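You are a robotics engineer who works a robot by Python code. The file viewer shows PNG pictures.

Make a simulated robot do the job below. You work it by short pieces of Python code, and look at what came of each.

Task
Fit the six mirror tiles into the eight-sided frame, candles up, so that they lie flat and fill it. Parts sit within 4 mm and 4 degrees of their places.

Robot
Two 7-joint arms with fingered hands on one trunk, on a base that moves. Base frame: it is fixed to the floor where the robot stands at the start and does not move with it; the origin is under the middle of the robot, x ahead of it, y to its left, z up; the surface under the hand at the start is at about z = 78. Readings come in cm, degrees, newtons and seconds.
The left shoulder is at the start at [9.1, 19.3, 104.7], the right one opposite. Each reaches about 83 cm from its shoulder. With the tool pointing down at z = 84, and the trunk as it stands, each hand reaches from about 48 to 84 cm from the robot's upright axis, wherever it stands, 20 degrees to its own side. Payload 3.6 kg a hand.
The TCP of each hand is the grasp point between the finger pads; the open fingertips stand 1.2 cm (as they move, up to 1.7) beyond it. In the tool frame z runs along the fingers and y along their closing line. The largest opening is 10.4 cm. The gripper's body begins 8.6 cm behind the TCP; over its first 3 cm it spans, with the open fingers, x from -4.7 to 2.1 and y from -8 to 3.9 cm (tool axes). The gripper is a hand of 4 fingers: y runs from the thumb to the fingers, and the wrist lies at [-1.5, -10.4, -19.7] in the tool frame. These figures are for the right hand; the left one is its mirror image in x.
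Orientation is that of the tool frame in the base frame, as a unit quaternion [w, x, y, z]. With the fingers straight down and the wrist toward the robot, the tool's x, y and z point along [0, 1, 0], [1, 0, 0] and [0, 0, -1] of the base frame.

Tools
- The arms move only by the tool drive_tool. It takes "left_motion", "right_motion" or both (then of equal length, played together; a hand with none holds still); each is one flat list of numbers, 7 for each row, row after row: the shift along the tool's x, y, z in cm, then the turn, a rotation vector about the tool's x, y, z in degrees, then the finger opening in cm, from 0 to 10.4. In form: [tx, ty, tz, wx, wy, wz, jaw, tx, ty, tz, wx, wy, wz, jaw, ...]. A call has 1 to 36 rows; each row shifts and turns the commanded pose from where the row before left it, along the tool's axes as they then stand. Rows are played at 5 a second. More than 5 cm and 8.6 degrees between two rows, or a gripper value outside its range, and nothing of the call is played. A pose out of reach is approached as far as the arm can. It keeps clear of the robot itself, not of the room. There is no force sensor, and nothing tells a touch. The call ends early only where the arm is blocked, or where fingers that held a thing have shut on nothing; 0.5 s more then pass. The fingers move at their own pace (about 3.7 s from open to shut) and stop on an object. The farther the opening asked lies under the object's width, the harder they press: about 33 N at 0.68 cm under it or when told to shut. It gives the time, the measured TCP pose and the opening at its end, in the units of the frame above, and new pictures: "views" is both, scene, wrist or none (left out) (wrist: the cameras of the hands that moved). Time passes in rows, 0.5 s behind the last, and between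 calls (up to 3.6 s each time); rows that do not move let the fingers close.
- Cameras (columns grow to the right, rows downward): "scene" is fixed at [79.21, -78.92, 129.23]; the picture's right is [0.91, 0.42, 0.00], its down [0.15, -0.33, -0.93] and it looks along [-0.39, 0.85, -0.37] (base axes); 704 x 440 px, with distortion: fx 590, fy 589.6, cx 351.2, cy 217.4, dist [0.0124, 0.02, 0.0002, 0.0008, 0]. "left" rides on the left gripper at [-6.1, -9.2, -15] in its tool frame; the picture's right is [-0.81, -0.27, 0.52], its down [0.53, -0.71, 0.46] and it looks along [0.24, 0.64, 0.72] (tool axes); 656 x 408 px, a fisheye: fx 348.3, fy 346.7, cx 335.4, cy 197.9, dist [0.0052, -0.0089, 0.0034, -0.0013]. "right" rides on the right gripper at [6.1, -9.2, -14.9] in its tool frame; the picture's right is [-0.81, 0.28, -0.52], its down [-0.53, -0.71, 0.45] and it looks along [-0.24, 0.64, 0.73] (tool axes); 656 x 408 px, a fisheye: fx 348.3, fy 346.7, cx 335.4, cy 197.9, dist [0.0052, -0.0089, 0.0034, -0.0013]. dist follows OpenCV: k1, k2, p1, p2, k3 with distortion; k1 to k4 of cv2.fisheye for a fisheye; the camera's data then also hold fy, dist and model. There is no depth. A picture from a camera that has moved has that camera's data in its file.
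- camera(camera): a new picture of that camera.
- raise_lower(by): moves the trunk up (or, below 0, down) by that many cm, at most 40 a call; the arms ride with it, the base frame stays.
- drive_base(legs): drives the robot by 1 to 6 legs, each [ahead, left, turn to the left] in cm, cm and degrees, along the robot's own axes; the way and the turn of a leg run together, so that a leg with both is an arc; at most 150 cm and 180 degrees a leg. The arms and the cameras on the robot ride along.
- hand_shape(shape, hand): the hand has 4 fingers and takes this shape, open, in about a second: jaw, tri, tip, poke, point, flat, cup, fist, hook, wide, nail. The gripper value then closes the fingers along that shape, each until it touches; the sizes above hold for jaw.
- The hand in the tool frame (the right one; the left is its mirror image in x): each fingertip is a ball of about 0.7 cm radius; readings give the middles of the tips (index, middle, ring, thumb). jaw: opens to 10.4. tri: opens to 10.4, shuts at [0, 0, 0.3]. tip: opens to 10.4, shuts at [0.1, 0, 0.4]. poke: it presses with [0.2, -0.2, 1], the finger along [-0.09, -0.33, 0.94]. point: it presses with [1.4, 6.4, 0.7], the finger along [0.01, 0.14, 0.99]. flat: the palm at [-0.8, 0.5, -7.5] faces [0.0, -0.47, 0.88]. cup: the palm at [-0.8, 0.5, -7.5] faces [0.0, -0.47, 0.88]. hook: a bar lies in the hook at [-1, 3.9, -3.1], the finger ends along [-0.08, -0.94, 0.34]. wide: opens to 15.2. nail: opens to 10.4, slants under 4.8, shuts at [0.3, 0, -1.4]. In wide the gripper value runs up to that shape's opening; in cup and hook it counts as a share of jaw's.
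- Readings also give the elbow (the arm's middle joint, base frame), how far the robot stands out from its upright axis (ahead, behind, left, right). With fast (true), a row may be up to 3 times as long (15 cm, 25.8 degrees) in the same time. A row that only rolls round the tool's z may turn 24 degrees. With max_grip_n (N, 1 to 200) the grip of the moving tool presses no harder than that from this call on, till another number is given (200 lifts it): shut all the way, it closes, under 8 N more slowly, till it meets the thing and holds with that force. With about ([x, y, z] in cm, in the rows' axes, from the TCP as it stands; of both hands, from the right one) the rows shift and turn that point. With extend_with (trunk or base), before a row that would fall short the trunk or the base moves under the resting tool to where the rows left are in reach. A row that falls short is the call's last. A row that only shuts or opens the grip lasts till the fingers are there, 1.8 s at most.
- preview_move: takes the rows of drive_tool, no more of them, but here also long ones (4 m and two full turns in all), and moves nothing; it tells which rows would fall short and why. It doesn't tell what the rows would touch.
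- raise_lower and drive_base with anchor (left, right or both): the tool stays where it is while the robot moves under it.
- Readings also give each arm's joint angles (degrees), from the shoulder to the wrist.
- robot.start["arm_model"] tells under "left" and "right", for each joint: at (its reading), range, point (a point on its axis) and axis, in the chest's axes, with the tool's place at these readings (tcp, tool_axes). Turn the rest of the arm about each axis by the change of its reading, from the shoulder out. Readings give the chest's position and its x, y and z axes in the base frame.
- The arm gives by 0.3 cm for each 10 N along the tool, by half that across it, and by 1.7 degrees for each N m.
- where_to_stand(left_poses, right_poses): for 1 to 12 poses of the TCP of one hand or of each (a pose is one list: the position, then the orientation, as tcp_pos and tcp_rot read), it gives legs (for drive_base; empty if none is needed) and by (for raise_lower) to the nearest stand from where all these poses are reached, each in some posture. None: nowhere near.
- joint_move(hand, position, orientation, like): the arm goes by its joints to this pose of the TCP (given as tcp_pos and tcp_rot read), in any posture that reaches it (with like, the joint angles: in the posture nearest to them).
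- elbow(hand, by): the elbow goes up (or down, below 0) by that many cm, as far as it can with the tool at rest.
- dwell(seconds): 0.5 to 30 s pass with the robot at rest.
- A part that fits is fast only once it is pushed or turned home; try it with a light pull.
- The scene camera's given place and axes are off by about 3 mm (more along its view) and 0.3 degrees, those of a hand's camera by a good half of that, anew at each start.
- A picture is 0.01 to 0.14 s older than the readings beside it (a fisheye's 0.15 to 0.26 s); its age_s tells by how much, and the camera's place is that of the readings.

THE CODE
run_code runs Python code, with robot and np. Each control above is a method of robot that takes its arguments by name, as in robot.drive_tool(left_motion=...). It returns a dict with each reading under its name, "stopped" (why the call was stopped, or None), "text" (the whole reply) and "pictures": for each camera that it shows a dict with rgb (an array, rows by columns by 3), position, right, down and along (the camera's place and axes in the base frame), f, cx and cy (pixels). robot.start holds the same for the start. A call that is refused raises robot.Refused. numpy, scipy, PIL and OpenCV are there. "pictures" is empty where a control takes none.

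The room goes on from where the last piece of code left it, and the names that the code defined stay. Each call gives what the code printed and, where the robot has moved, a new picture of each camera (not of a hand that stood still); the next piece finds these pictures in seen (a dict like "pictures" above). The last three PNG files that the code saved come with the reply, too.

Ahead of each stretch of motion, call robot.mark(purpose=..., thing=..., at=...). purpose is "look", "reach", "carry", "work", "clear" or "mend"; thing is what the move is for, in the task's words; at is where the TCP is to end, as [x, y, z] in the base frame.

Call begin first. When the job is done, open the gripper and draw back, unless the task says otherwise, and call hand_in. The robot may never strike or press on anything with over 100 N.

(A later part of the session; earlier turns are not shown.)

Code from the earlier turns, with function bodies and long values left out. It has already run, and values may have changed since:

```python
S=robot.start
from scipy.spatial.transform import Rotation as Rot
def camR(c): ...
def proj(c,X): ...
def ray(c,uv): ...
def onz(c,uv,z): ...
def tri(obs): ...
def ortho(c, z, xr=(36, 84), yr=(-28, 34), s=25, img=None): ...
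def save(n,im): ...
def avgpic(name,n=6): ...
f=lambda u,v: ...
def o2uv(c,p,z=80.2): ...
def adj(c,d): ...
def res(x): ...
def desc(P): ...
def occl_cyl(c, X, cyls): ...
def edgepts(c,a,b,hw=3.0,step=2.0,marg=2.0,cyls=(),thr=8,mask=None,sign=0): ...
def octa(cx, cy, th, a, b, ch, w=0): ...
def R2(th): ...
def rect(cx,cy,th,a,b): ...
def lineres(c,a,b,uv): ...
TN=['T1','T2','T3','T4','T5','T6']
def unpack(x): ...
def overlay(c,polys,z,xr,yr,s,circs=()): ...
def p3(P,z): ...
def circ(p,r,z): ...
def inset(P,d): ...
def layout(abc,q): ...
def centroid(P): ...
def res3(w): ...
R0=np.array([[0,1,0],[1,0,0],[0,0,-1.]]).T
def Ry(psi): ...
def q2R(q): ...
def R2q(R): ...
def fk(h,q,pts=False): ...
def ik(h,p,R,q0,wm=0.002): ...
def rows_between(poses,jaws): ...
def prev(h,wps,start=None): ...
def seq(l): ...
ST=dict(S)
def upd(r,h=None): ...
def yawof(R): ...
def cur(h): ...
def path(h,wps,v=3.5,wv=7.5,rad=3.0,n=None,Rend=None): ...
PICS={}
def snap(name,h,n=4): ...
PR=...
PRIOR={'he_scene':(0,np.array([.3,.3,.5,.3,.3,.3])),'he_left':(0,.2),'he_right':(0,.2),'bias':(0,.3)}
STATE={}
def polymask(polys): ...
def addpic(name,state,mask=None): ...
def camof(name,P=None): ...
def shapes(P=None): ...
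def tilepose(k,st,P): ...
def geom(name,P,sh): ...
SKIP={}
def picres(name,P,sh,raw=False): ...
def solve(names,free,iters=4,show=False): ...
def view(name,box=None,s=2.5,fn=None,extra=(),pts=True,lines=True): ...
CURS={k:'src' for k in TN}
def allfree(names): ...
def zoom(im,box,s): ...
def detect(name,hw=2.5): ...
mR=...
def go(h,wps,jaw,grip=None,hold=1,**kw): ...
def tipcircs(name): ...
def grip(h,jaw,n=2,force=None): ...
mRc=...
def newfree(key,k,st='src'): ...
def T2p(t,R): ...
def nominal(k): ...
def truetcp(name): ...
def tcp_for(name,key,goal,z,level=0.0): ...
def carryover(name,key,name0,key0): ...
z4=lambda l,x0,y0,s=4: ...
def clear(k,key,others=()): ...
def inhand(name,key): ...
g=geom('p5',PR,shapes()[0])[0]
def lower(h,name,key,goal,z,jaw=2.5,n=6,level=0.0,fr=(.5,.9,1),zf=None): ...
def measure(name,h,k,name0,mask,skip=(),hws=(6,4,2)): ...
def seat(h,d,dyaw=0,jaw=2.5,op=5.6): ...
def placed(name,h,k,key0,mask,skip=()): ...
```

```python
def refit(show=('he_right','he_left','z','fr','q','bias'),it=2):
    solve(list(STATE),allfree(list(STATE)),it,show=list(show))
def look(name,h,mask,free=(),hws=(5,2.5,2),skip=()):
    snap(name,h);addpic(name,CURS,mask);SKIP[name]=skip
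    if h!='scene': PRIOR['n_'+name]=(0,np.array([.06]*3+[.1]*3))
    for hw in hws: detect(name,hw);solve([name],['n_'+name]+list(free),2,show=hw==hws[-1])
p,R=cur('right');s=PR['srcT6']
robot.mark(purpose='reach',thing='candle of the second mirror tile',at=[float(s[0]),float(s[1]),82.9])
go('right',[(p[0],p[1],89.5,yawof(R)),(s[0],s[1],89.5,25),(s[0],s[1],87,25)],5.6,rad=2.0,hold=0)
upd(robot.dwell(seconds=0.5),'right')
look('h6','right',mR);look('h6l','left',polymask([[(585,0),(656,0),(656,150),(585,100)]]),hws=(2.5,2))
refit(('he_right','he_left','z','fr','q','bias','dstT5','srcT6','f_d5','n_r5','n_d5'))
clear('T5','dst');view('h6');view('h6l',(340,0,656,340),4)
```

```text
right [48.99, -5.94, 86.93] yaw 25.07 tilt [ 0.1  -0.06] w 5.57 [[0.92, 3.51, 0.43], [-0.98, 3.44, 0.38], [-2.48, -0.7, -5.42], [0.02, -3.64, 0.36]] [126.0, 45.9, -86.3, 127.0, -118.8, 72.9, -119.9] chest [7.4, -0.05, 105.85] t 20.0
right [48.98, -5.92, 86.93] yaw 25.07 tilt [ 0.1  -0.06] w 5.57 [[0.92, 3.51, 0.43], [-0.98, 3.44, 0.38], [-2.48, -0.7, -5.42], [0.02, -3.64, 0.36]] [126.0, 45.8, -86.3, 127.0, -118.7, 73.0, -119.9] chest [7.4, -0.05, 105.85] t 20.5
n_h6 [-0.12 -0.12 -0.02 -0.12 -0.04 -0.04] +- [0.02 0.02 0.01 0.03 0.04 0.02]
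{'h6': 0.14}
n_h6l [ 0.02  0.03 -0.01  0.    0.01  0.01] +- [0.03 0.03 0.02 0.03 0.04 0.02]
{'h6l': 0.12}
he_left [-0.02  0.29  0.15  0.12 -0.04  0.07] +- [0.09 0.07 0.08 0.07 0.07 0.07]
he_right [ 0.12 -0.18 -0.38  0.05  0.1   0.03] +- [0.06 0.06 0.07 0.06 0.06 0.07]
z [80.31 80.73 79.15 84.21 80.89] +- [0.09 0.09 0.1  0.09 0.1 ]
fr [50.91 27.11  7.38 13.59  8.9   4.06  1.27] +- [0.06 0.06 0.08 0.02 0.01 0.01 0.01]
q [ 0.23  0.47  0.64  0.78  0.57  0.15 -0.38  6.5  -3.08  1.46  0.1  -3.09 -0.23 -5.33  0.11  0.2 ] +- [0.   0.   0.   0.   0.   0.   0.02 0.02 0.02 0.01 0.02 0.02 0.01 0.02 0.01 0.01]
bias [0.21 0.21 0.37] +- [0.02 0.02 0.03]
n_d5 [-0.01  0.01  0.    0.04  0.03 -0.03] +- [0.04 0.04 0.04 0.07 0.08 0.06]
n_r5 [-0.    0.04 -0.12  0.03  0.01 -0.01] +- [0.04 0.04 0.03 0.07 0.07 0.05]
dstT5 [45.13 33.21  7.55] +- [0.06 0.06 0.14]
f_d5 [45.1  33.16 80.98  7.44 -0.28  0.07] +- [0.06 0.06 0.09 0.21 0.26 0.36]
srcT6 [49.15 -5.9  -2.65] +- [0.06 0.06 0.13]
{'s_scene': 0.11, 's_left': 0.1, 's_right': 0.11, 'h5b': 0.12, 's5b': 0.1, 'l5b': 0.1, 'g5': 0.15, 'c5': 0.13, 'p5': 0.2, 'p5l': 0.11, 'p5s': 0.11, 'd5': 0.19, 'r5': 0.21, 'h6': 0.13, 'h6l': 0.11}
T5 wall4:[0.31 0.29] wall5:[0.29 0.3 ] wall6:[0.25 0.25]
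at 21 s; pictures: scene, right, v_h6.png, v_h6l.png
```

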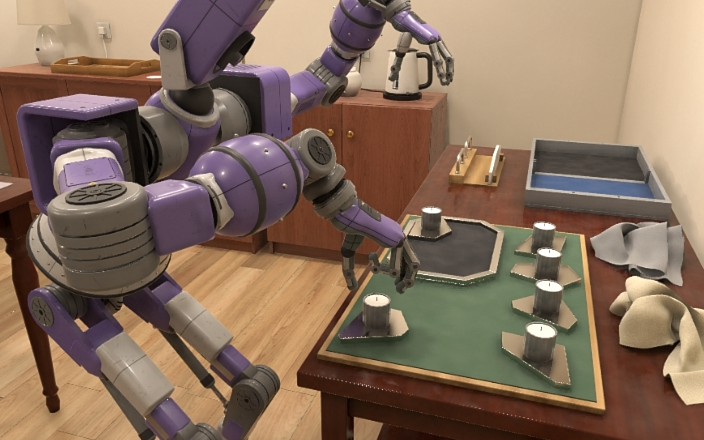

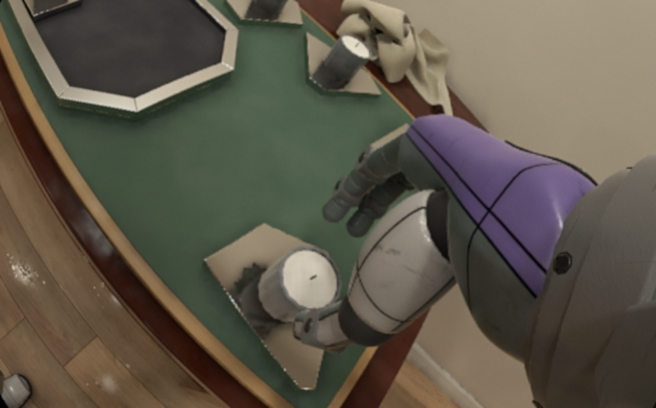

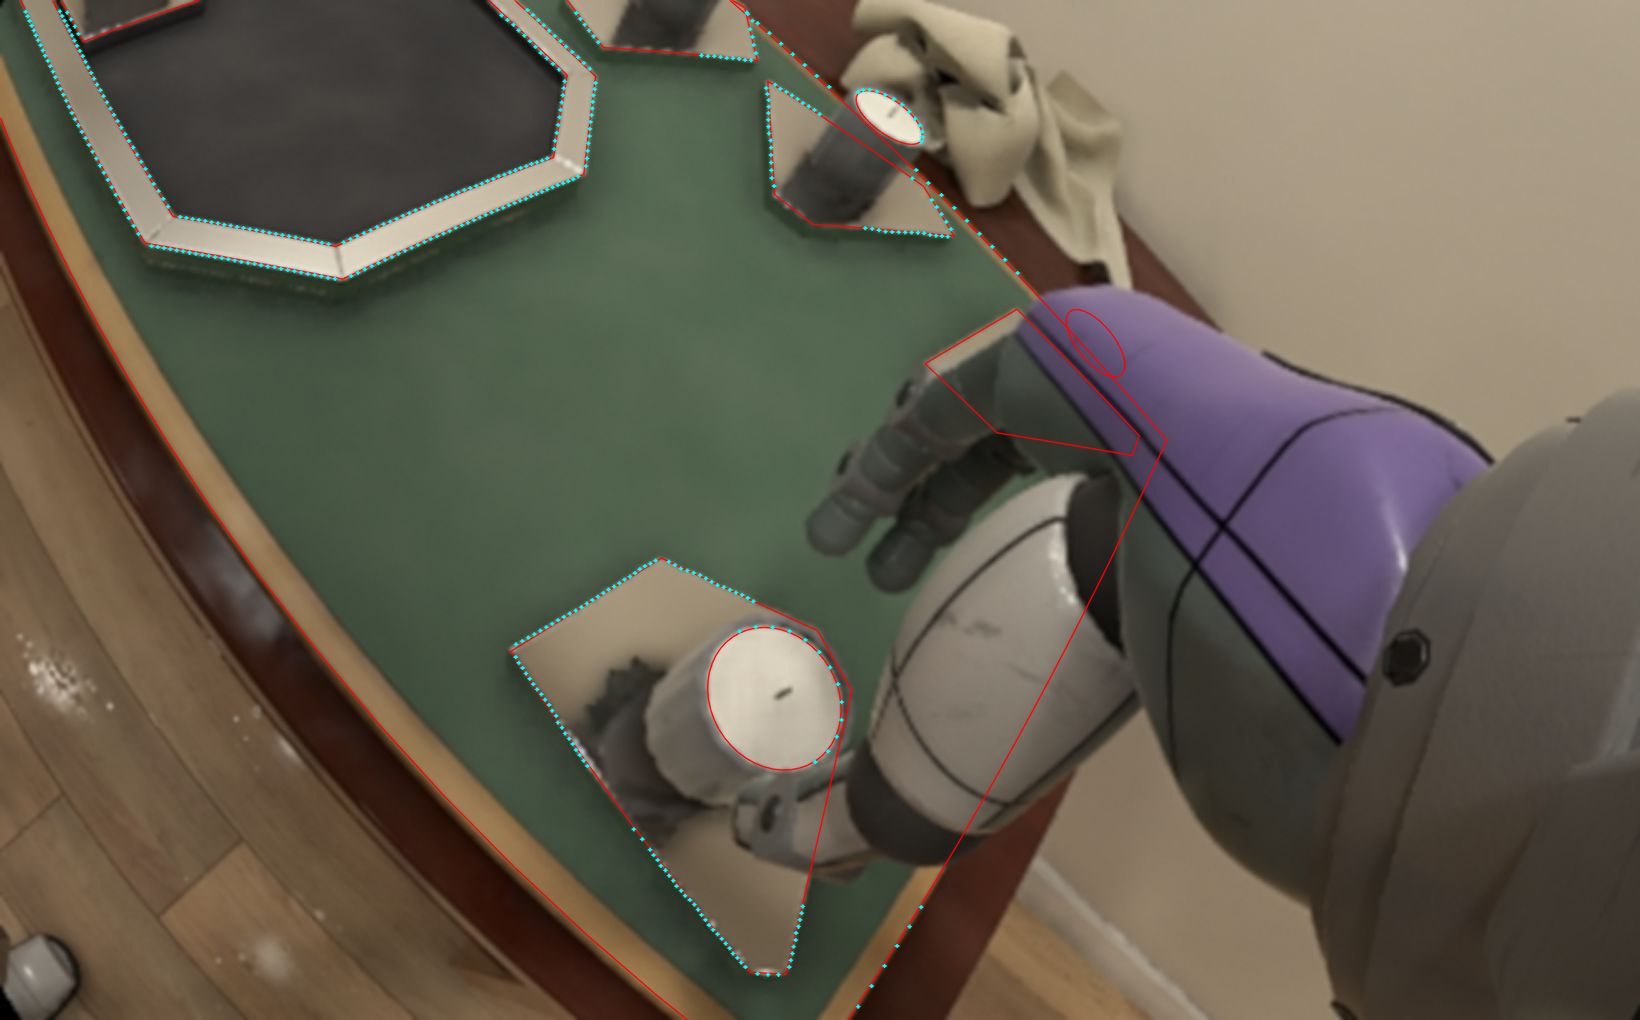

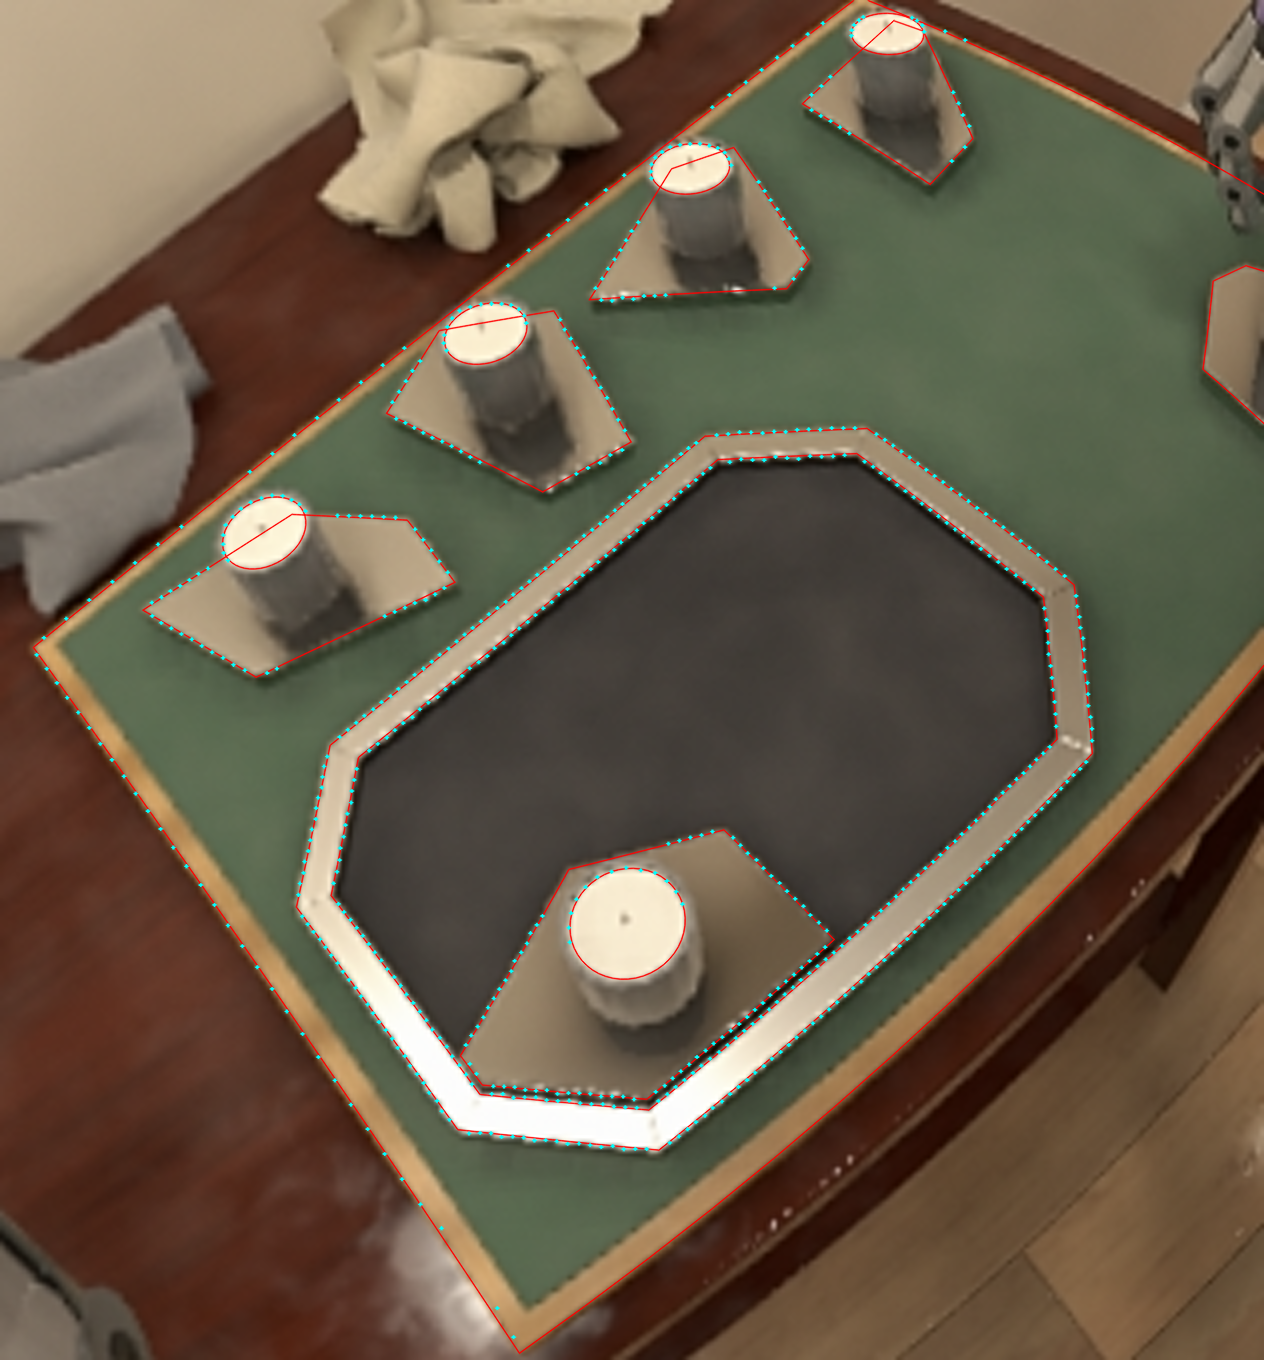

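```python
print(inhand('c5','f_c5'),inhand('p5','f_p5'),inhand('d5','f_d5'))
OFF={'right':np.array([-.15,-.1]),'left':np.array([-.1,0])}
def pick(h,k,hname,cname,mask,z=82.9,jaw=5.6):
    p,R=cur(h);pt,_=truetcp(hname);yw=yawof(R);t=np.r_[PR['src'+k][:2]-R2(yw)@OFF[h],z]+(p-pt)
    d=t-p;print('delta',d)
    ps=[(p,R)]+[(p+d*[a,a,b],R) for a,b in zip([.4,.8,1,1,1,1],[.12,.36,.64,.88,1,1])]
    upd(robot.drive_tool(**{h+'_motion':rows_between(ps,[jaw]*6)+[0,0,0,0,0,0,2.5]*2},max_grip_n=18),h)
    snap(cname,h);newfree('f_'+cname,k);addpic(cname,dict(CURS,**{k:'f_'+cname}),mask)
    PRIOR['n_'+cname]=(0,np.array([.06]*3+[.1]*3));PRIOR['f_'+cname]=(PR['f_'+cname].copy(),np.array([1,1,.04,5,.3,.3]))
    for hw in (7,4,2): detect(cname,hw);solve([cname],['n_'+cname,'f_'+cname],3,show=hw==2)
    print('src',PR['src'+k],'in hand',inhand(cname,'f_'+cname))
pick('right','T6','h6','c6',mRc);view('c6')
```

```text
[ -0.24  -0.2   -2.45 -52.4    0.45   0.36] [ -0.19  -0.03  -2.55 -52.05   0.89   0.61] [ -0.14  -0.21  -2.63 -52.04   0.19   0.44]
delta [ 0.24  0.05 -4.05]
right [49.09, -5.68, 82.9] yaw 25.07 tilt [ 0.1  -0.06] w 3.3 [[0.98, 2.3, 0.37], [-0.9, 2.41, 0.36], [-2.51, -0.56, -6.29], [0.07, -2.47, 0.32]] [121.7, 45.6, -90.1, 126.5, -125.8, 69.6, -118.1] chest [7.4, -0.05, 105.9] t 23.4
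n_c6 [-0.08  0.14  0.04 -0.03 -0.04 -0.03] +- [0.03 0.02 0.02 0.04 0.05 0.03]
f_c6 [49.27 -5.82 80.31 -3.82 -0.18  0.53] +- [0.02 0.01 0.02 0.18 0.25 0.21]
{'c6': 0.13}
src [49.15 -5.9  -2.65] in hand [  0.17  -0.18  -2.46 -28.86   0.17   0.67]
at 23 s; pictures: scene, right, v_c6.png
```

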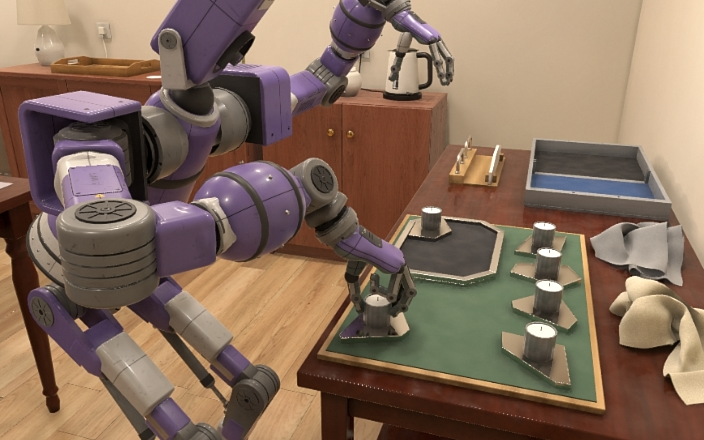

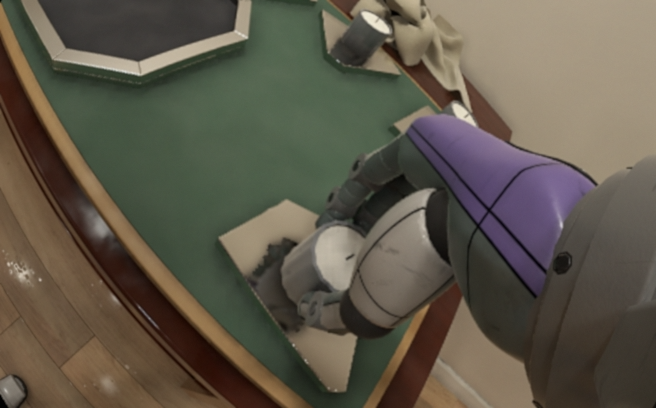

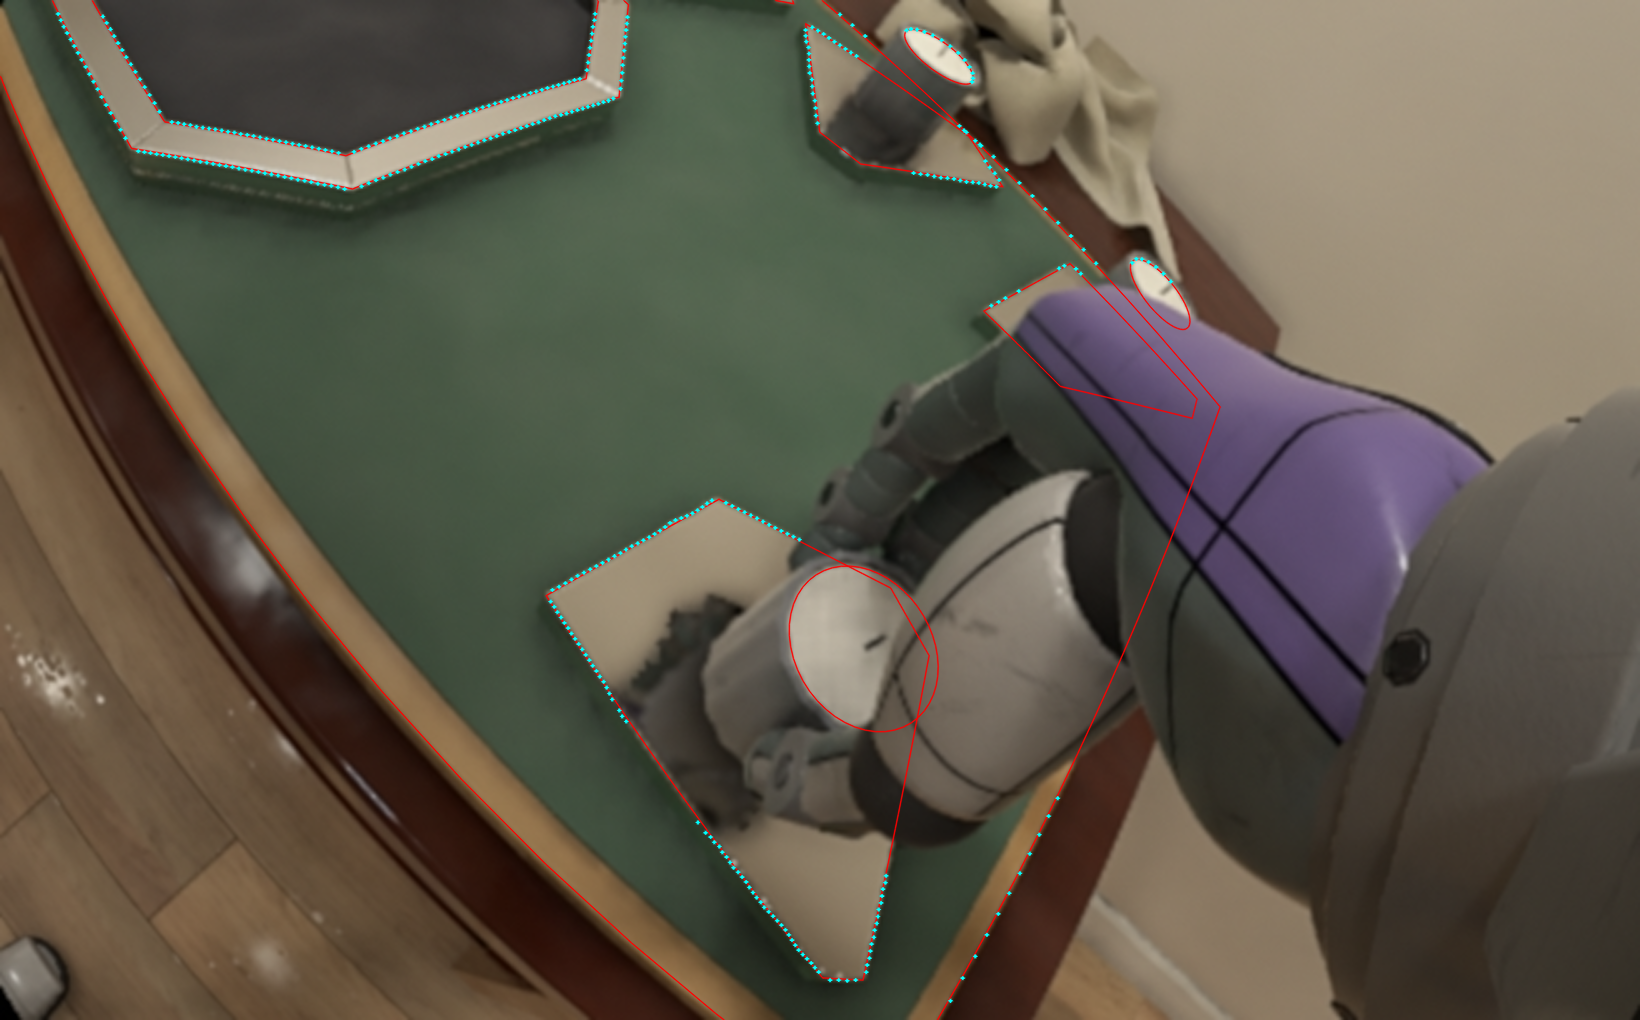

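```python
def carry(h,k,cname,goal,thing,zc=86.8,via=(),ztop=82.4,**kw):
    pn,yw,Rn=tcp_for(cname,'f_'+cname,goal,ztop);p,R=cur(h);pn=pn-(p-truetcp(cname)[0]);print('to',pn,yw)
    robot.mark(purpose='carry',thing=thing,at=[float(pn[0]),float(pn[1]),83.5])
    go(h,[(p[0],p[1],zc,yawof(R))]+list(via)+[(pn[0],pn[1],zc,yw),(*pn,yw)],2.5,**dict(dict(rad=1.6,v=3,Rend=Rn,hold=0),**kw))
    upd(robot.dwell(seconds=0.5),h)
carry('right','T6','c6',nominal('T6')+[0,-.05,0],'second mirror tile into the frame')
measure('p6','right','T6','c6',mRc);view('p6')
snap('p6l','left');save('a.png',zoom(PICS['p6l']['rgb'],(340,0,656,340),4))
```

```text
to [46.03 22.76 84.86] 36.26984760433441
right [46.12, 22.73, 85.14] yaw 36.15 tilt [0.21 0.15] w 3.24 [[0.93, 2.3, 0.39], [-0.9, 2.41, 0.36], [-2.5, -0.46, -6.46], [0.05, -2.5, 0.26]] [125.7, -5.0, -90.0, 93.6, -123.8, 73.6, -112.4] chest [7.42, -0.05, 105.82] t 26.6
right [46.11, 22.71, 85.14] yaw 36.15 tilt [0.21 0.15] w 3.24 [[0.93, 2.3, 0.39], [-0.9, 2.41, 0.36], [-2.5, -0.46, -6.46], [0.05, -2.5, 0.26]] [125.7, -5.0, -90.0, 93.6, -123.8, 73.6, -112.4] chest [7.42, -0.05, 105.82] t 27.1
n_p6 [-0.02  0.04  0.08 -0.08 -0.07 -0.  ] +- [0.02 0.02 0.01 0.03 0.04 0.02]
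f_p6 [46.23 22.63 82.43  7.69  0.5   0.52] +- [0.02 0.01 0.02 0.25 0.41 0.4 ]
{'p6': 0.16}
in hand [  0.17  -0.18  -2.46 -28.86   0.17   0.67] -> [ -0.01  -0.11  -2.64 -28.48   0.74   0.48] nominal [46.28 22.77  7.38]
T6 wall3:[0.08 0.07] wall4:[0.16 0.11] T5.3:[0.29 0.3 ]
at 27 s; pictures: scene, right, v_p6.png, a.png
```

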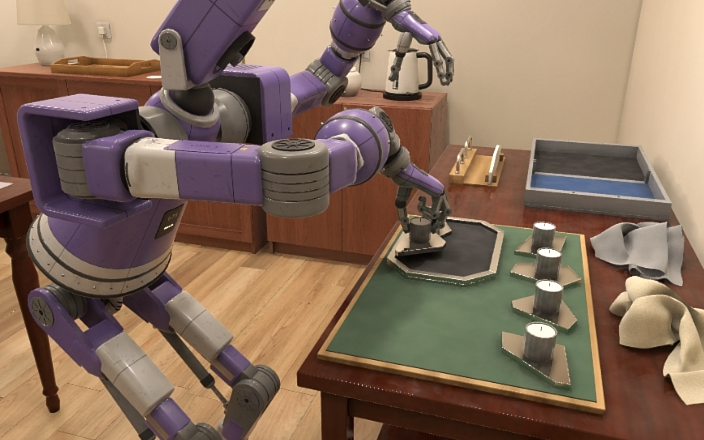

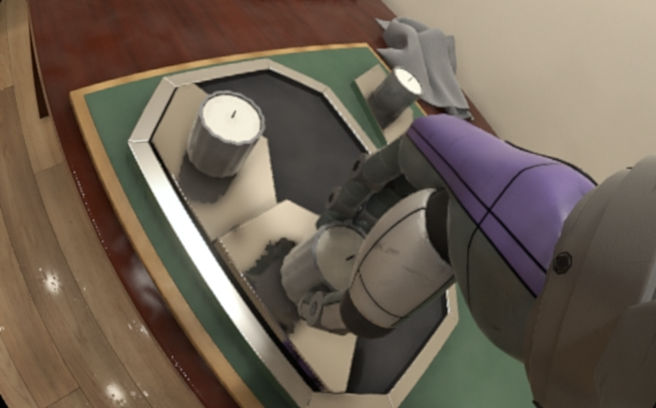

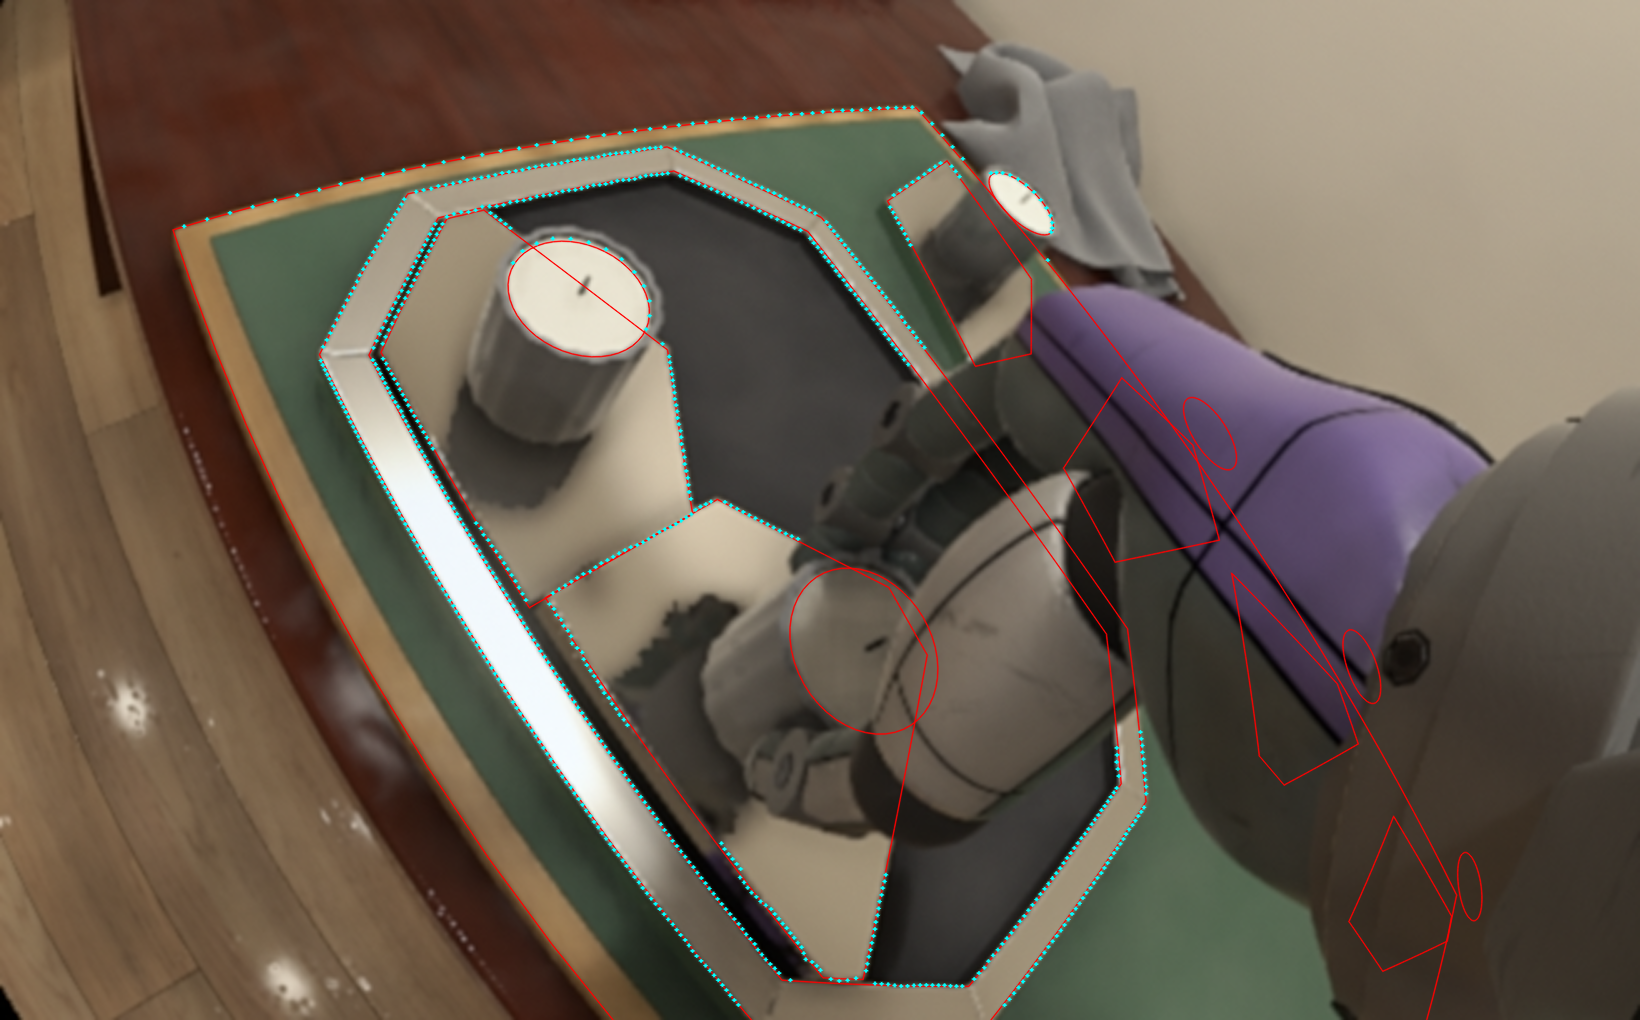

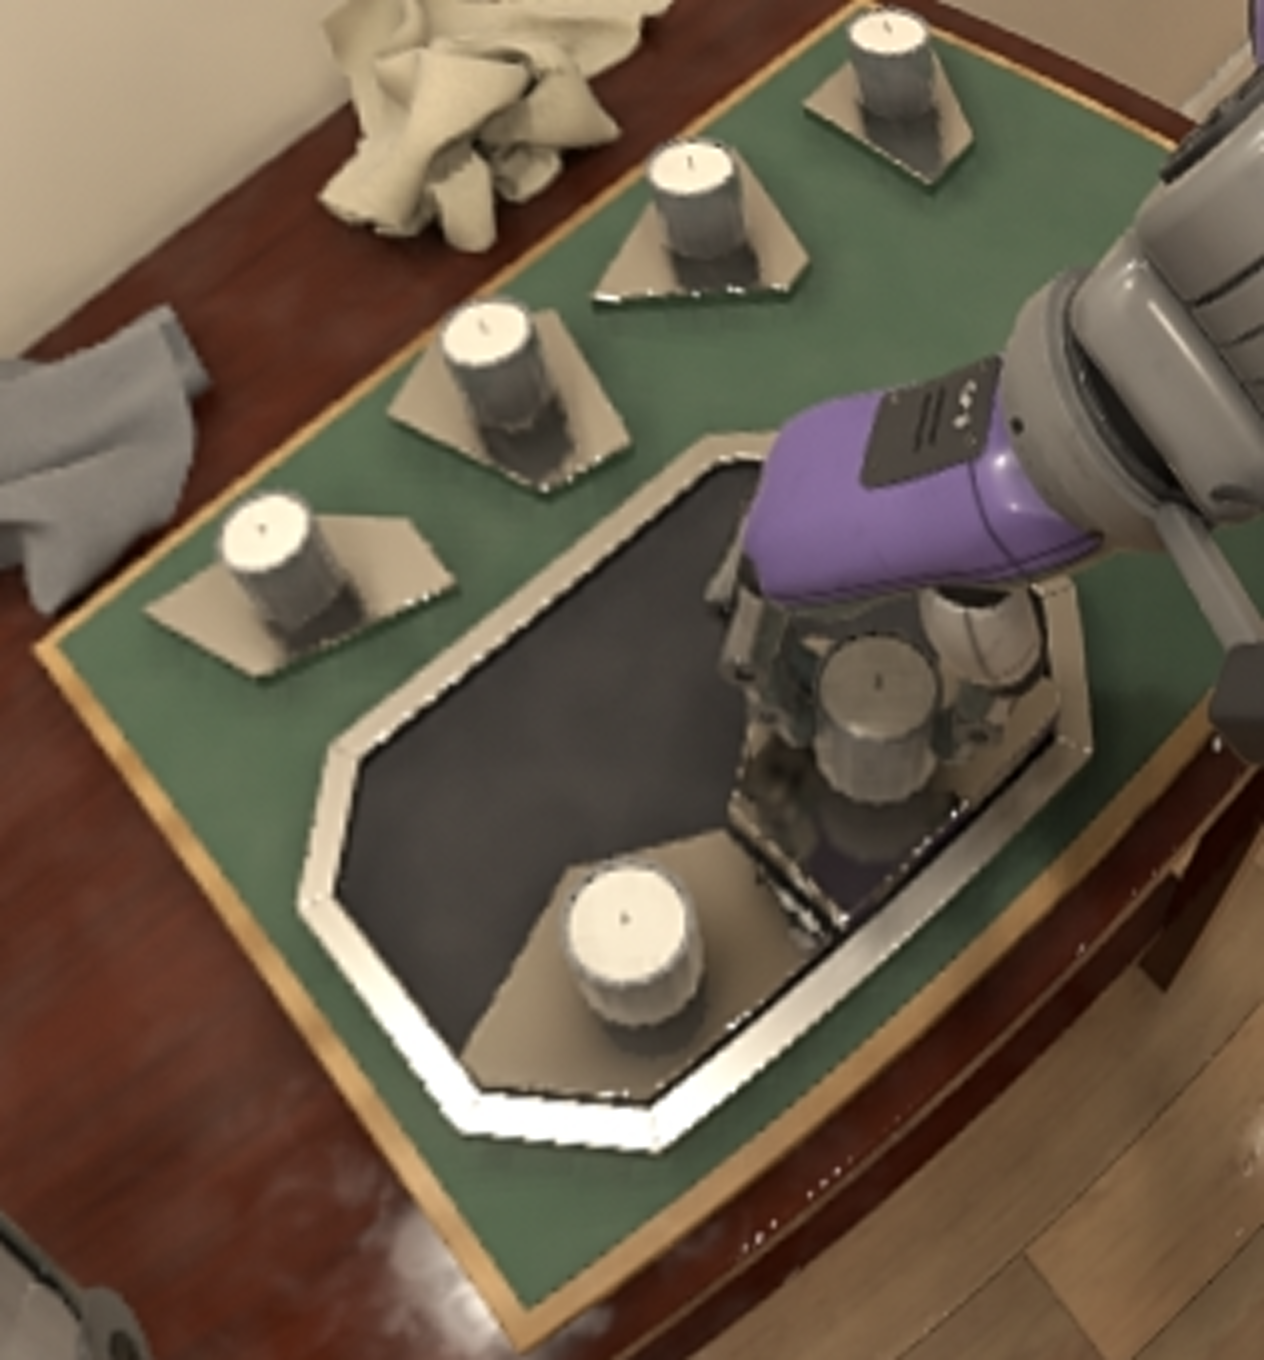

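```python
for n,c in PICS.items():
    if c['cam']=='right' and 'tcp' in c:
        p,R=c['tcp'];print(n,R.T@(c['position']-p),(camR(c)@R)[2]*100,(camR(c)@R)[0]*100,c['age_s'],PR.get('n_'+n))
r=robot.camera(camera='right');print(r['text'])
```

```text
h5 [  6.28  -9.22 -14.78] [-24.4   64.69  72.25] [-81.02  27.35 -51.85] 0.221 [ 0.01 -0.05 -0.01  0.04 -0.04  0.02]
h5b [  6.28  -9.22 -14.79] [-24.4   64.65  72.28] [-81.01  27.38 -51.84] 0.22 [ 0.02 -0.02  0.01  0.03  0.06  0.  ]
g5 [  6.17  -9.3  -14.93] [-24.44  64.36  72.53] [-81.08  27.45 -51.69] 0.245 [ 0.1  -0.13 -0.14 -0.11 -0.07 -0.04]
c5 [  6.18  -9.32 -14.93] [-24.46  64.39  72.5 ] [-81.07  27.43 -51.72] 0.244 [-0.04 -0.03  0.05 -0.02 -0.04  0.03]
p5 [  6.26  -9.34 -14.9 ] [-24.08  64.67  72.37] [-81.1   27.56 -51.61] 0.246 [ 0.04 -0.    0.1   0.03 -0.09  0.06]
d5 [  6.14  -9.24 -14.79] [-24.25  64.45  72.51] [-81.08  27.58 -51.63] 0.214 [-0.01  0.01  0.    0.04  0.03 -0.03]
r5 [  6.36  -9.09 -14.89] [-24.45  64.49  72.41] [-81.06  27.39 -51.76] 0.218 [-0.    0.04 -0.12  0.03  0.01 -0.01]
h6 [  6.1   -9.19 -14.9 ] [-24.1   64.33  72.67] [-81.11  27.76 -51.48] 0.224 [-0.06 -0.09  0.   -0.07 -0.05 -0.01]
c6 [  6.1   -9.01 -14.99] [-24.17  64.43  72.56] [-81.08  27.68 -51.58] 0.228 [-0.08  0.14  0.04 -0.03 -0.04 -0.03]
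p6 [  6.17  -9.16 -14.86] [-24.27  64.33  72.61] [-81.21  27.48 -51.48] 0.217 [-0.02  0.04  0.08 -0.08 -0.07 -0.  ]
taken
at 27 s; pictures: none, as the robot has not moved
```

```python
CT={}
def setCT():
    for h,nomp in (('right',[6.12,-9.2,-14.9]),('left',[-6.1,-9.2,-15.0])):
        Rs=[camR(c)@(c['tcp'][1] if 'tcp' in c else q2R(S[h+'_tcp_rot'])) for c in PICS.values() if c['cam']==h]
        CT[h]=(np.array(nomp),Rot.from_matrix(np.array(Rs)).mean().as_matrix())
setCT();print(CT)
def truetcp(name):
    c=camof(name);t,Rc=CT[c['cam']];R=camR(c).T@Rc
    he=PR['he_'+c['cam']];Rc2=Rot.from_rotvec(np.radians(he[3:])).as_matrix()@Rc;t2=t+he[:3]@Rc
    R=camR(c).T@Rc2;return c['position']-R@t2,R
def sync(name):
    h=PICS[name]['cam'];p,R=truetcp(name);ST[h+'_tcp_pos']=p;ST[h+'_tcp_rot']=R2q(R)
def tcp_for(name,key,goal,z,level=0.0):
    pt,R=truetcp(name);f=PR[key];dy=goal[2]-f[3]
    D=(Rot.from_euler('z',dy,degrees=True)*Rot.from_rotvec(-level*np.radians([f[4],f[5],0]))).as_matrix()
    return np.r_[goal[:2],z]+D@(pt-f[:3]),yawof(R)+dy,D@R
def carryover(name,key,name0,key0):
    p0,Ra=truetcp(name0);p1,Rb=truetcp(name);t,R=tilepose(None,key0,PR);D=Rb@Ra.T
    PR[key]=T2p(p1+D@(t-p0),D@R)
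def measure(name,h,k,name0,mask,skip=(),hws=(4,2),new=True):
    if new: snap(name,h)
    addpic(name,dict(CURS,**{k:'f_'+name}),mask);PRIOR['n_'+name]=(0,np.array([.06]*3+[.1]*3))
    SKIP[name]=tuple(skip)+(k,'c'+k)
    for hw in (5,2):
        carryover(name,'f_'+name,name0,'f_'+name0);detect(name,hw);solve([name],['n_'+name],2)
    carryover(name,'f_'+name,name0,'f_'+name0);print('rigid',PR['f_'+name]);SKIP[name]=skip
    PRIOR['f_'+name]=(PR['f_'+name].copy(),np.array([1,1,.04,5,.4,.4]))
    for hw in hws: detect(name,hw);solve([name],['n_'+name,'f_'+name],3,show=hw==hws[-1])
    del PRIOR['f_'+name]
    print('in hand',inhand(name0,'f_'+name0),'->',inhand(name,'f_'+name),'nominal',nominal(k))
    clear(k,'f_'+name,[kk for kk in TN if CURS[kk]=='dst']);sync(name)
print(inhand('c5','f_c5'),inhand('p5','f_p5'),inhand('d5','f_d5'))
print([truetcp(n)[0] for n in ('c5','p5','d5','r5','h6','c6','p6')])
measure('p6','right','T6','c6',mRc,new=False)
```

```text
{'right': (array([  6.12,  -9.2 , -14.9 ]), array([[-0.81,  0.28, -0.52],
       [-0.53, -0.71,  0.46],
       [-0.24,  0.64,  0.72]])), 'left': (array([ -6.1,  -9.2, -15. ]), array([[-0.81, -0.27,  0.52],
       [ 0.53, -0.71,  0.46],
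       [ 0.24,  0.65,  0.72]]))}
[ -0.1   -0.24  -2.47 -52.32   0.48   0.31] [ -0.1   -0.22  -2.56 -52.17   0.78   0.72] [ -0.1   -0.25  -2.51 -52.07   0.15   0.4 ]
[array([47.23,  5.37, 82.84]), array([45.02, 33.67, 84.96]), array([44.93, 33.37, 83.49]), array([44.79, 33.49, 83.25]), array([48.97, -5.79, 86.92]), array([49.19, -5.65, 82.85]), array([46.13, 22.78, 85.  ])]
rigid [46.24 22.64 82.47  7.14 -0.03  0.39]
n_p6 [-0.02  0.04  0.08 -0.08 -0.07 -0.  ] +- [0.02 0.02 0.01 0.03 0.04 0.02]
f_p6 [46.23 22.63 82.44  7.53  0.24  0.31] +- [0.01 0.01 0.02 0.2  0.29 0.28]
{'p6': 0.16}
in hand [ -0.    -0.18  -2.53 -28.94   0.11   0.6 ] -> [ -0.01  -0.18  -2.57 -28.56   0.28   0.37] nominal [46.28 22.77  7.38]
T6 wall3:[0.07 0.07] wall4:[0.15 0.12] T5.3:[0.3  0.29]
at 27 s; pictures: none, as the robot has not moved
```

```python
lower('right','p6','f_p6',np.array([46.27,22.72,7.4]),80.87)
measure('d6','right','T6','p6',mRc);view('d6',(130,130,500,408),4,pts=False)
```

```text
delta [ 0.04  0.09 -1.57] [-0.    0.   -0.13] to [46.16 22.86 83.44]
right [46.21, 22.78, 83.53] yaw 36.15 tilt [0.21 0.15] w 3.24 [[0.93, 2.3, 0.39], [-0.9, 2.41, 0.36], [-2.5, -0.46, -6.46], [0.05, -2.5, 0.26]] [124.3, -5.1, -91.5, 93.3, -125.5, 72.5, -111.8] chest [7.41, -0.04, 105.83] t 28.8
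right [46.21, 22.79, 83.53] yaw 36.15 tilt [0.21 0.15] w 3.27 [[0.93, 2.3, 0.39], [-0.9, 2.41, 0.36], [-2.5, -0.46, -6.46], [0.05, -2.5, 0.26]] [124.3, -5.2, -91.5, 93.2, -125.5, 72.5, -111.8] chest [7.41, -0.05, 105.83] t 29.3
rigid [46.28 22.71 80.89  7.48  0.25  0.28]
n_d6 [ 0.08  0.07  0.01 -0.02 -0.07 -0.01] +- [0.02 0.02 0.01 0.03 0.04 0.03]
f_d6 [46.28 22.71 80.9   8.04 -0.02  0.49] +- [0.01 0.01 0.02 0.18 0.28 0.27]
{'d6': 0.19}
in hand [ -0.01  -0.18  -2.57 -28.56   0.28   0.37] -> [ -0.01  -0.19  -2.55 -27.99   0.19   0.71] nominal [46.28 22.77  7.38]
T6 wall3:[0.18 0.17] wall4:[0.26 0.13] T5.3:[0.21 0.26]
at 29 s; pictures: scene, right, v_d6.png
```

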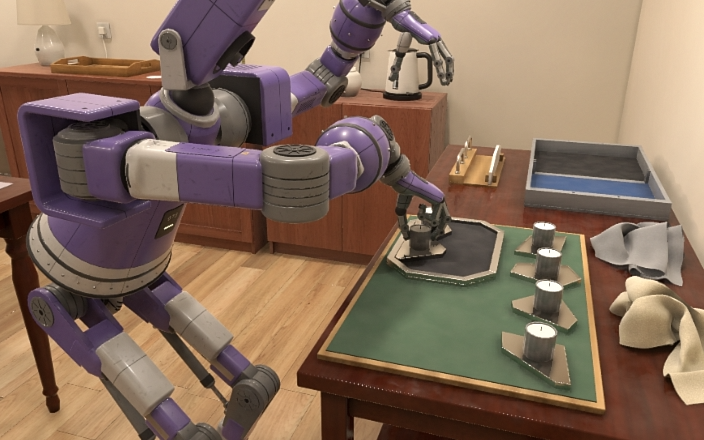

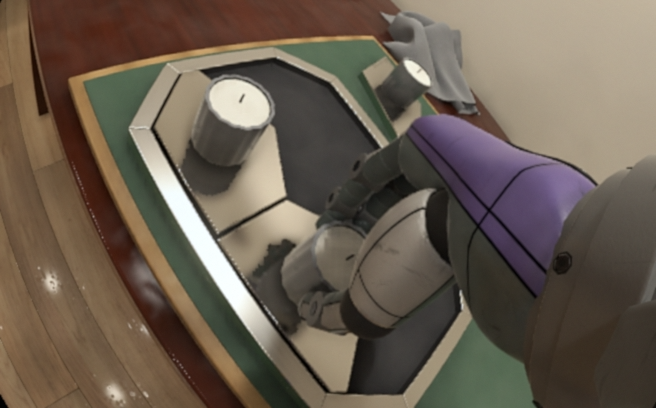

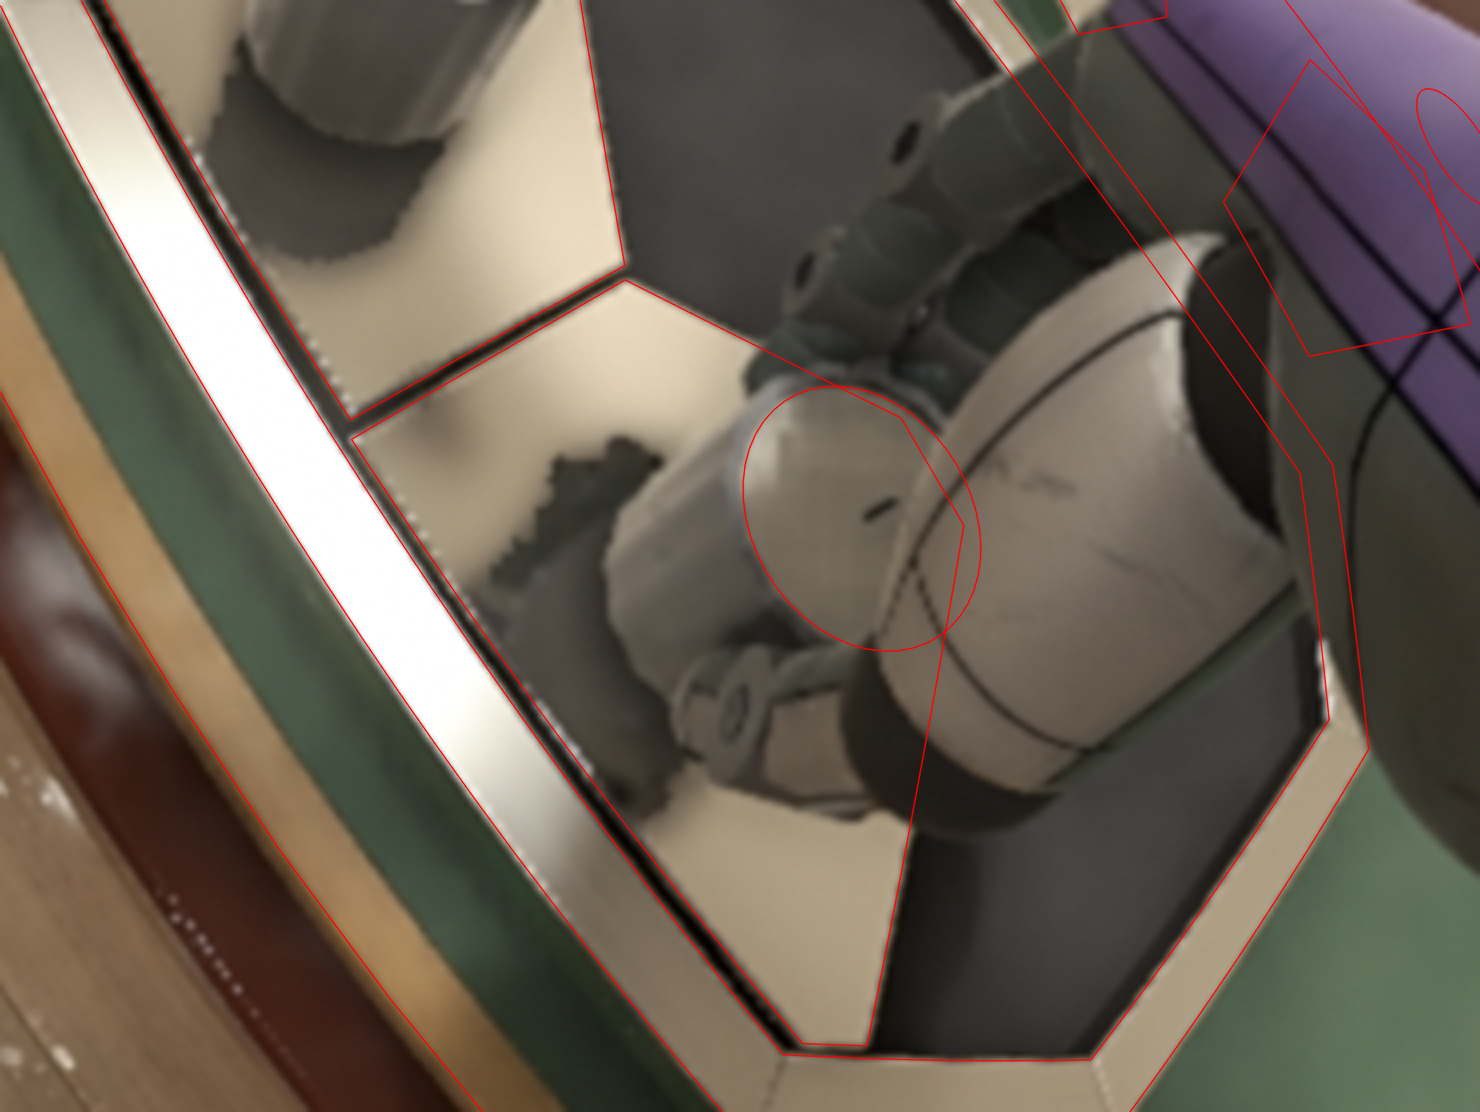

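```python
def release_and_reach(h,k,yw,thing,via=(),zc=89.5,**kw):
    p,R=cur(h);s=PR['src'+k]
    robot.mark(purpose='clear',thing='mirror tile in the frame',at=[float(p[0]),float(p[1]),zc])
    grip(h,5.6,1);ST[h+'_tcp_pos']=p;ST[h+'_tcp_rot']=R2q(R)
    assert ST[h+'_width']>4.9
    t=s[:2]-R2(yw)@OFF[h]
    robot.mark(purpose='reach',thing=thing,at=[float(t[0]),float(t[1]),82.9])
    go(h,[(p[0],p[1],zc,yawof(R))]+list(via)+[(t[0],t[1],zc,yw),(t[0],t[1],87,yw)],5.6,rad=2.0,hold=0,**kw)
    upd(robot.dwell(seconds=0.5),h)
OFF['right']=np.array([-.05,-.2])
release_and_reach('right','T4',5,'candle of the third mirror tile')
CURS['T6']='dst';PR['dstT6']=PR['f_d6'][[0,1,3]].copy()
look('h4l','left',polymask([[(520,0),(656,0),(656,100),(560,70)]]),free=['dstT6'],hws=(2.5,2));look('h4','right',mR)
refit(('he_right','he_left','z','fr','q','bias','dstT5','dstT6','srcT4'))
clear('T6','dst',['T5']);view('h4');view('h4l',(340,0,656,340),4)
```

```text
right [46.13, 22.88, 83.43] yaw 36.15 tilt [0.21 0.15] w 5.58 [[0.86, 3.5, 0.48], [-0.94, 3.52, 0.43], [-2.5, -0.7, -5.56], [0.1, -3.64, 0.35]] [124.2, -5.1, -91.6, 93.2, -125.6, 72.4, -111.7] chest [7.41, -0.05, 105.83] t 30.7
right [73.15, -3.68, 86.85] yaw 5.03 tilt [-0.08  0.08] w 5.58 [[0.86, 3.5, 0.48], [-0.94, 3.52, 0.43], [-2.5, -0.7, -5.56], [0.1, -3.64, 0.35]] [126.0, 13.5, -86.7, 57.2, -115.8, 64.9, -136.5] chest [7.41, -0.05, 105.83] t 34.1
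right [73.14, -3.68, 86.85] yaw 5.03 tilt [-0.08 -0.08] w 5.58 [[0.86, 3.5, 0.48], [-0.94, 3.52, 0.43], [-2.5, -0.7, -5.56], [0.1, -3.64, 0.35]] [126.0, 13.6, -86.7, 57.3, -115.8, 64.9, -136.5] chest [7.41, -0.05, 105.83] t 34.6
n_h4l [-0.   -0.   -0.02  0.03 -0.    0.01] +- [0.03 0.04 0.02 0.04 0.04 0.03]
dstT6 [46.32 22.67  7.66] +- [0.02 0.02 0.29]
{'h4l': 0.13}
n_h4 [ 0.09 -0.05  0.09 -0.17  0.01  0.1 ] +- [0.02 0.02 0.02 0.05 0.06 0.02]
{'h4': 0.25}
he_left [ 0.02  0.3   0.2   0.16 -0.06  0.09] +- [0.08 0.06 0.06 0.06 0.06 0.06]
he_right [ 0.09 -0.14 -0.34  0.    0.08  0.04] +- [0.05 0.05 0.04 0.05 0.05 0.06]
z [80.31 80.73 79.15 84.2  80.93] +- [0.04 0.04 0.04 0.04 0.04]
fr [50.87 27.11  7.4  13.57  8.88  4.05  1.26] +- [0.05 0.05 0.07 0.02 0.01 0.01 0.01]
q [ 0.23  0.47  0.64  0.79  0.57  0.15 -0.39  6.51 -3.09  1.47  0.11 -3.09 -0.24 -5.32  0.12  0.2 ] +- [0.   0.   0.   0.   0.   0.   0.01 0.02 0.01 0.01 0.01 0.01 0.01 0.01 0.01 0.01]
bias [0.22 0.23 0.41] +- [0.02 0.02 0.03]
dstT5 [45.09 33.21  7.65] +- [0.05 0.05 0.1 ]
dstT6 [46.28 22.69  7.71] +- [0.05 0.05 0.29]
srcT4 [ 73.06  -3.68 -32.57] +- [0.07 0.07 0.12]
{'s_scene': 0.11, 's_left': 0.1, 's_right': 0.11, 'h5b': 0.12, 's5b': 0.11, 'l5b': 0.1, 'g5': 0.15, 'c5': 0.13, 'p5': 0.2, 'p5l': 0.11, 'p5s': 0.11, 'd5': 0.2, 'r5': 0.2, 'h6': 0.12, 'h6l': 0.12, 'c6': 0.13, 'p6': 0.15, 'd6': 0.16, 'h4l': 0.13, 'h4': 0.19}
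T6 wall3:[0.16 0.16] wall4:[0.26 0.2 ] T5.3:[0.29 0.3 ]
at 35 s; pictures: scene, right, v_h4.png, v_h4l.png
```

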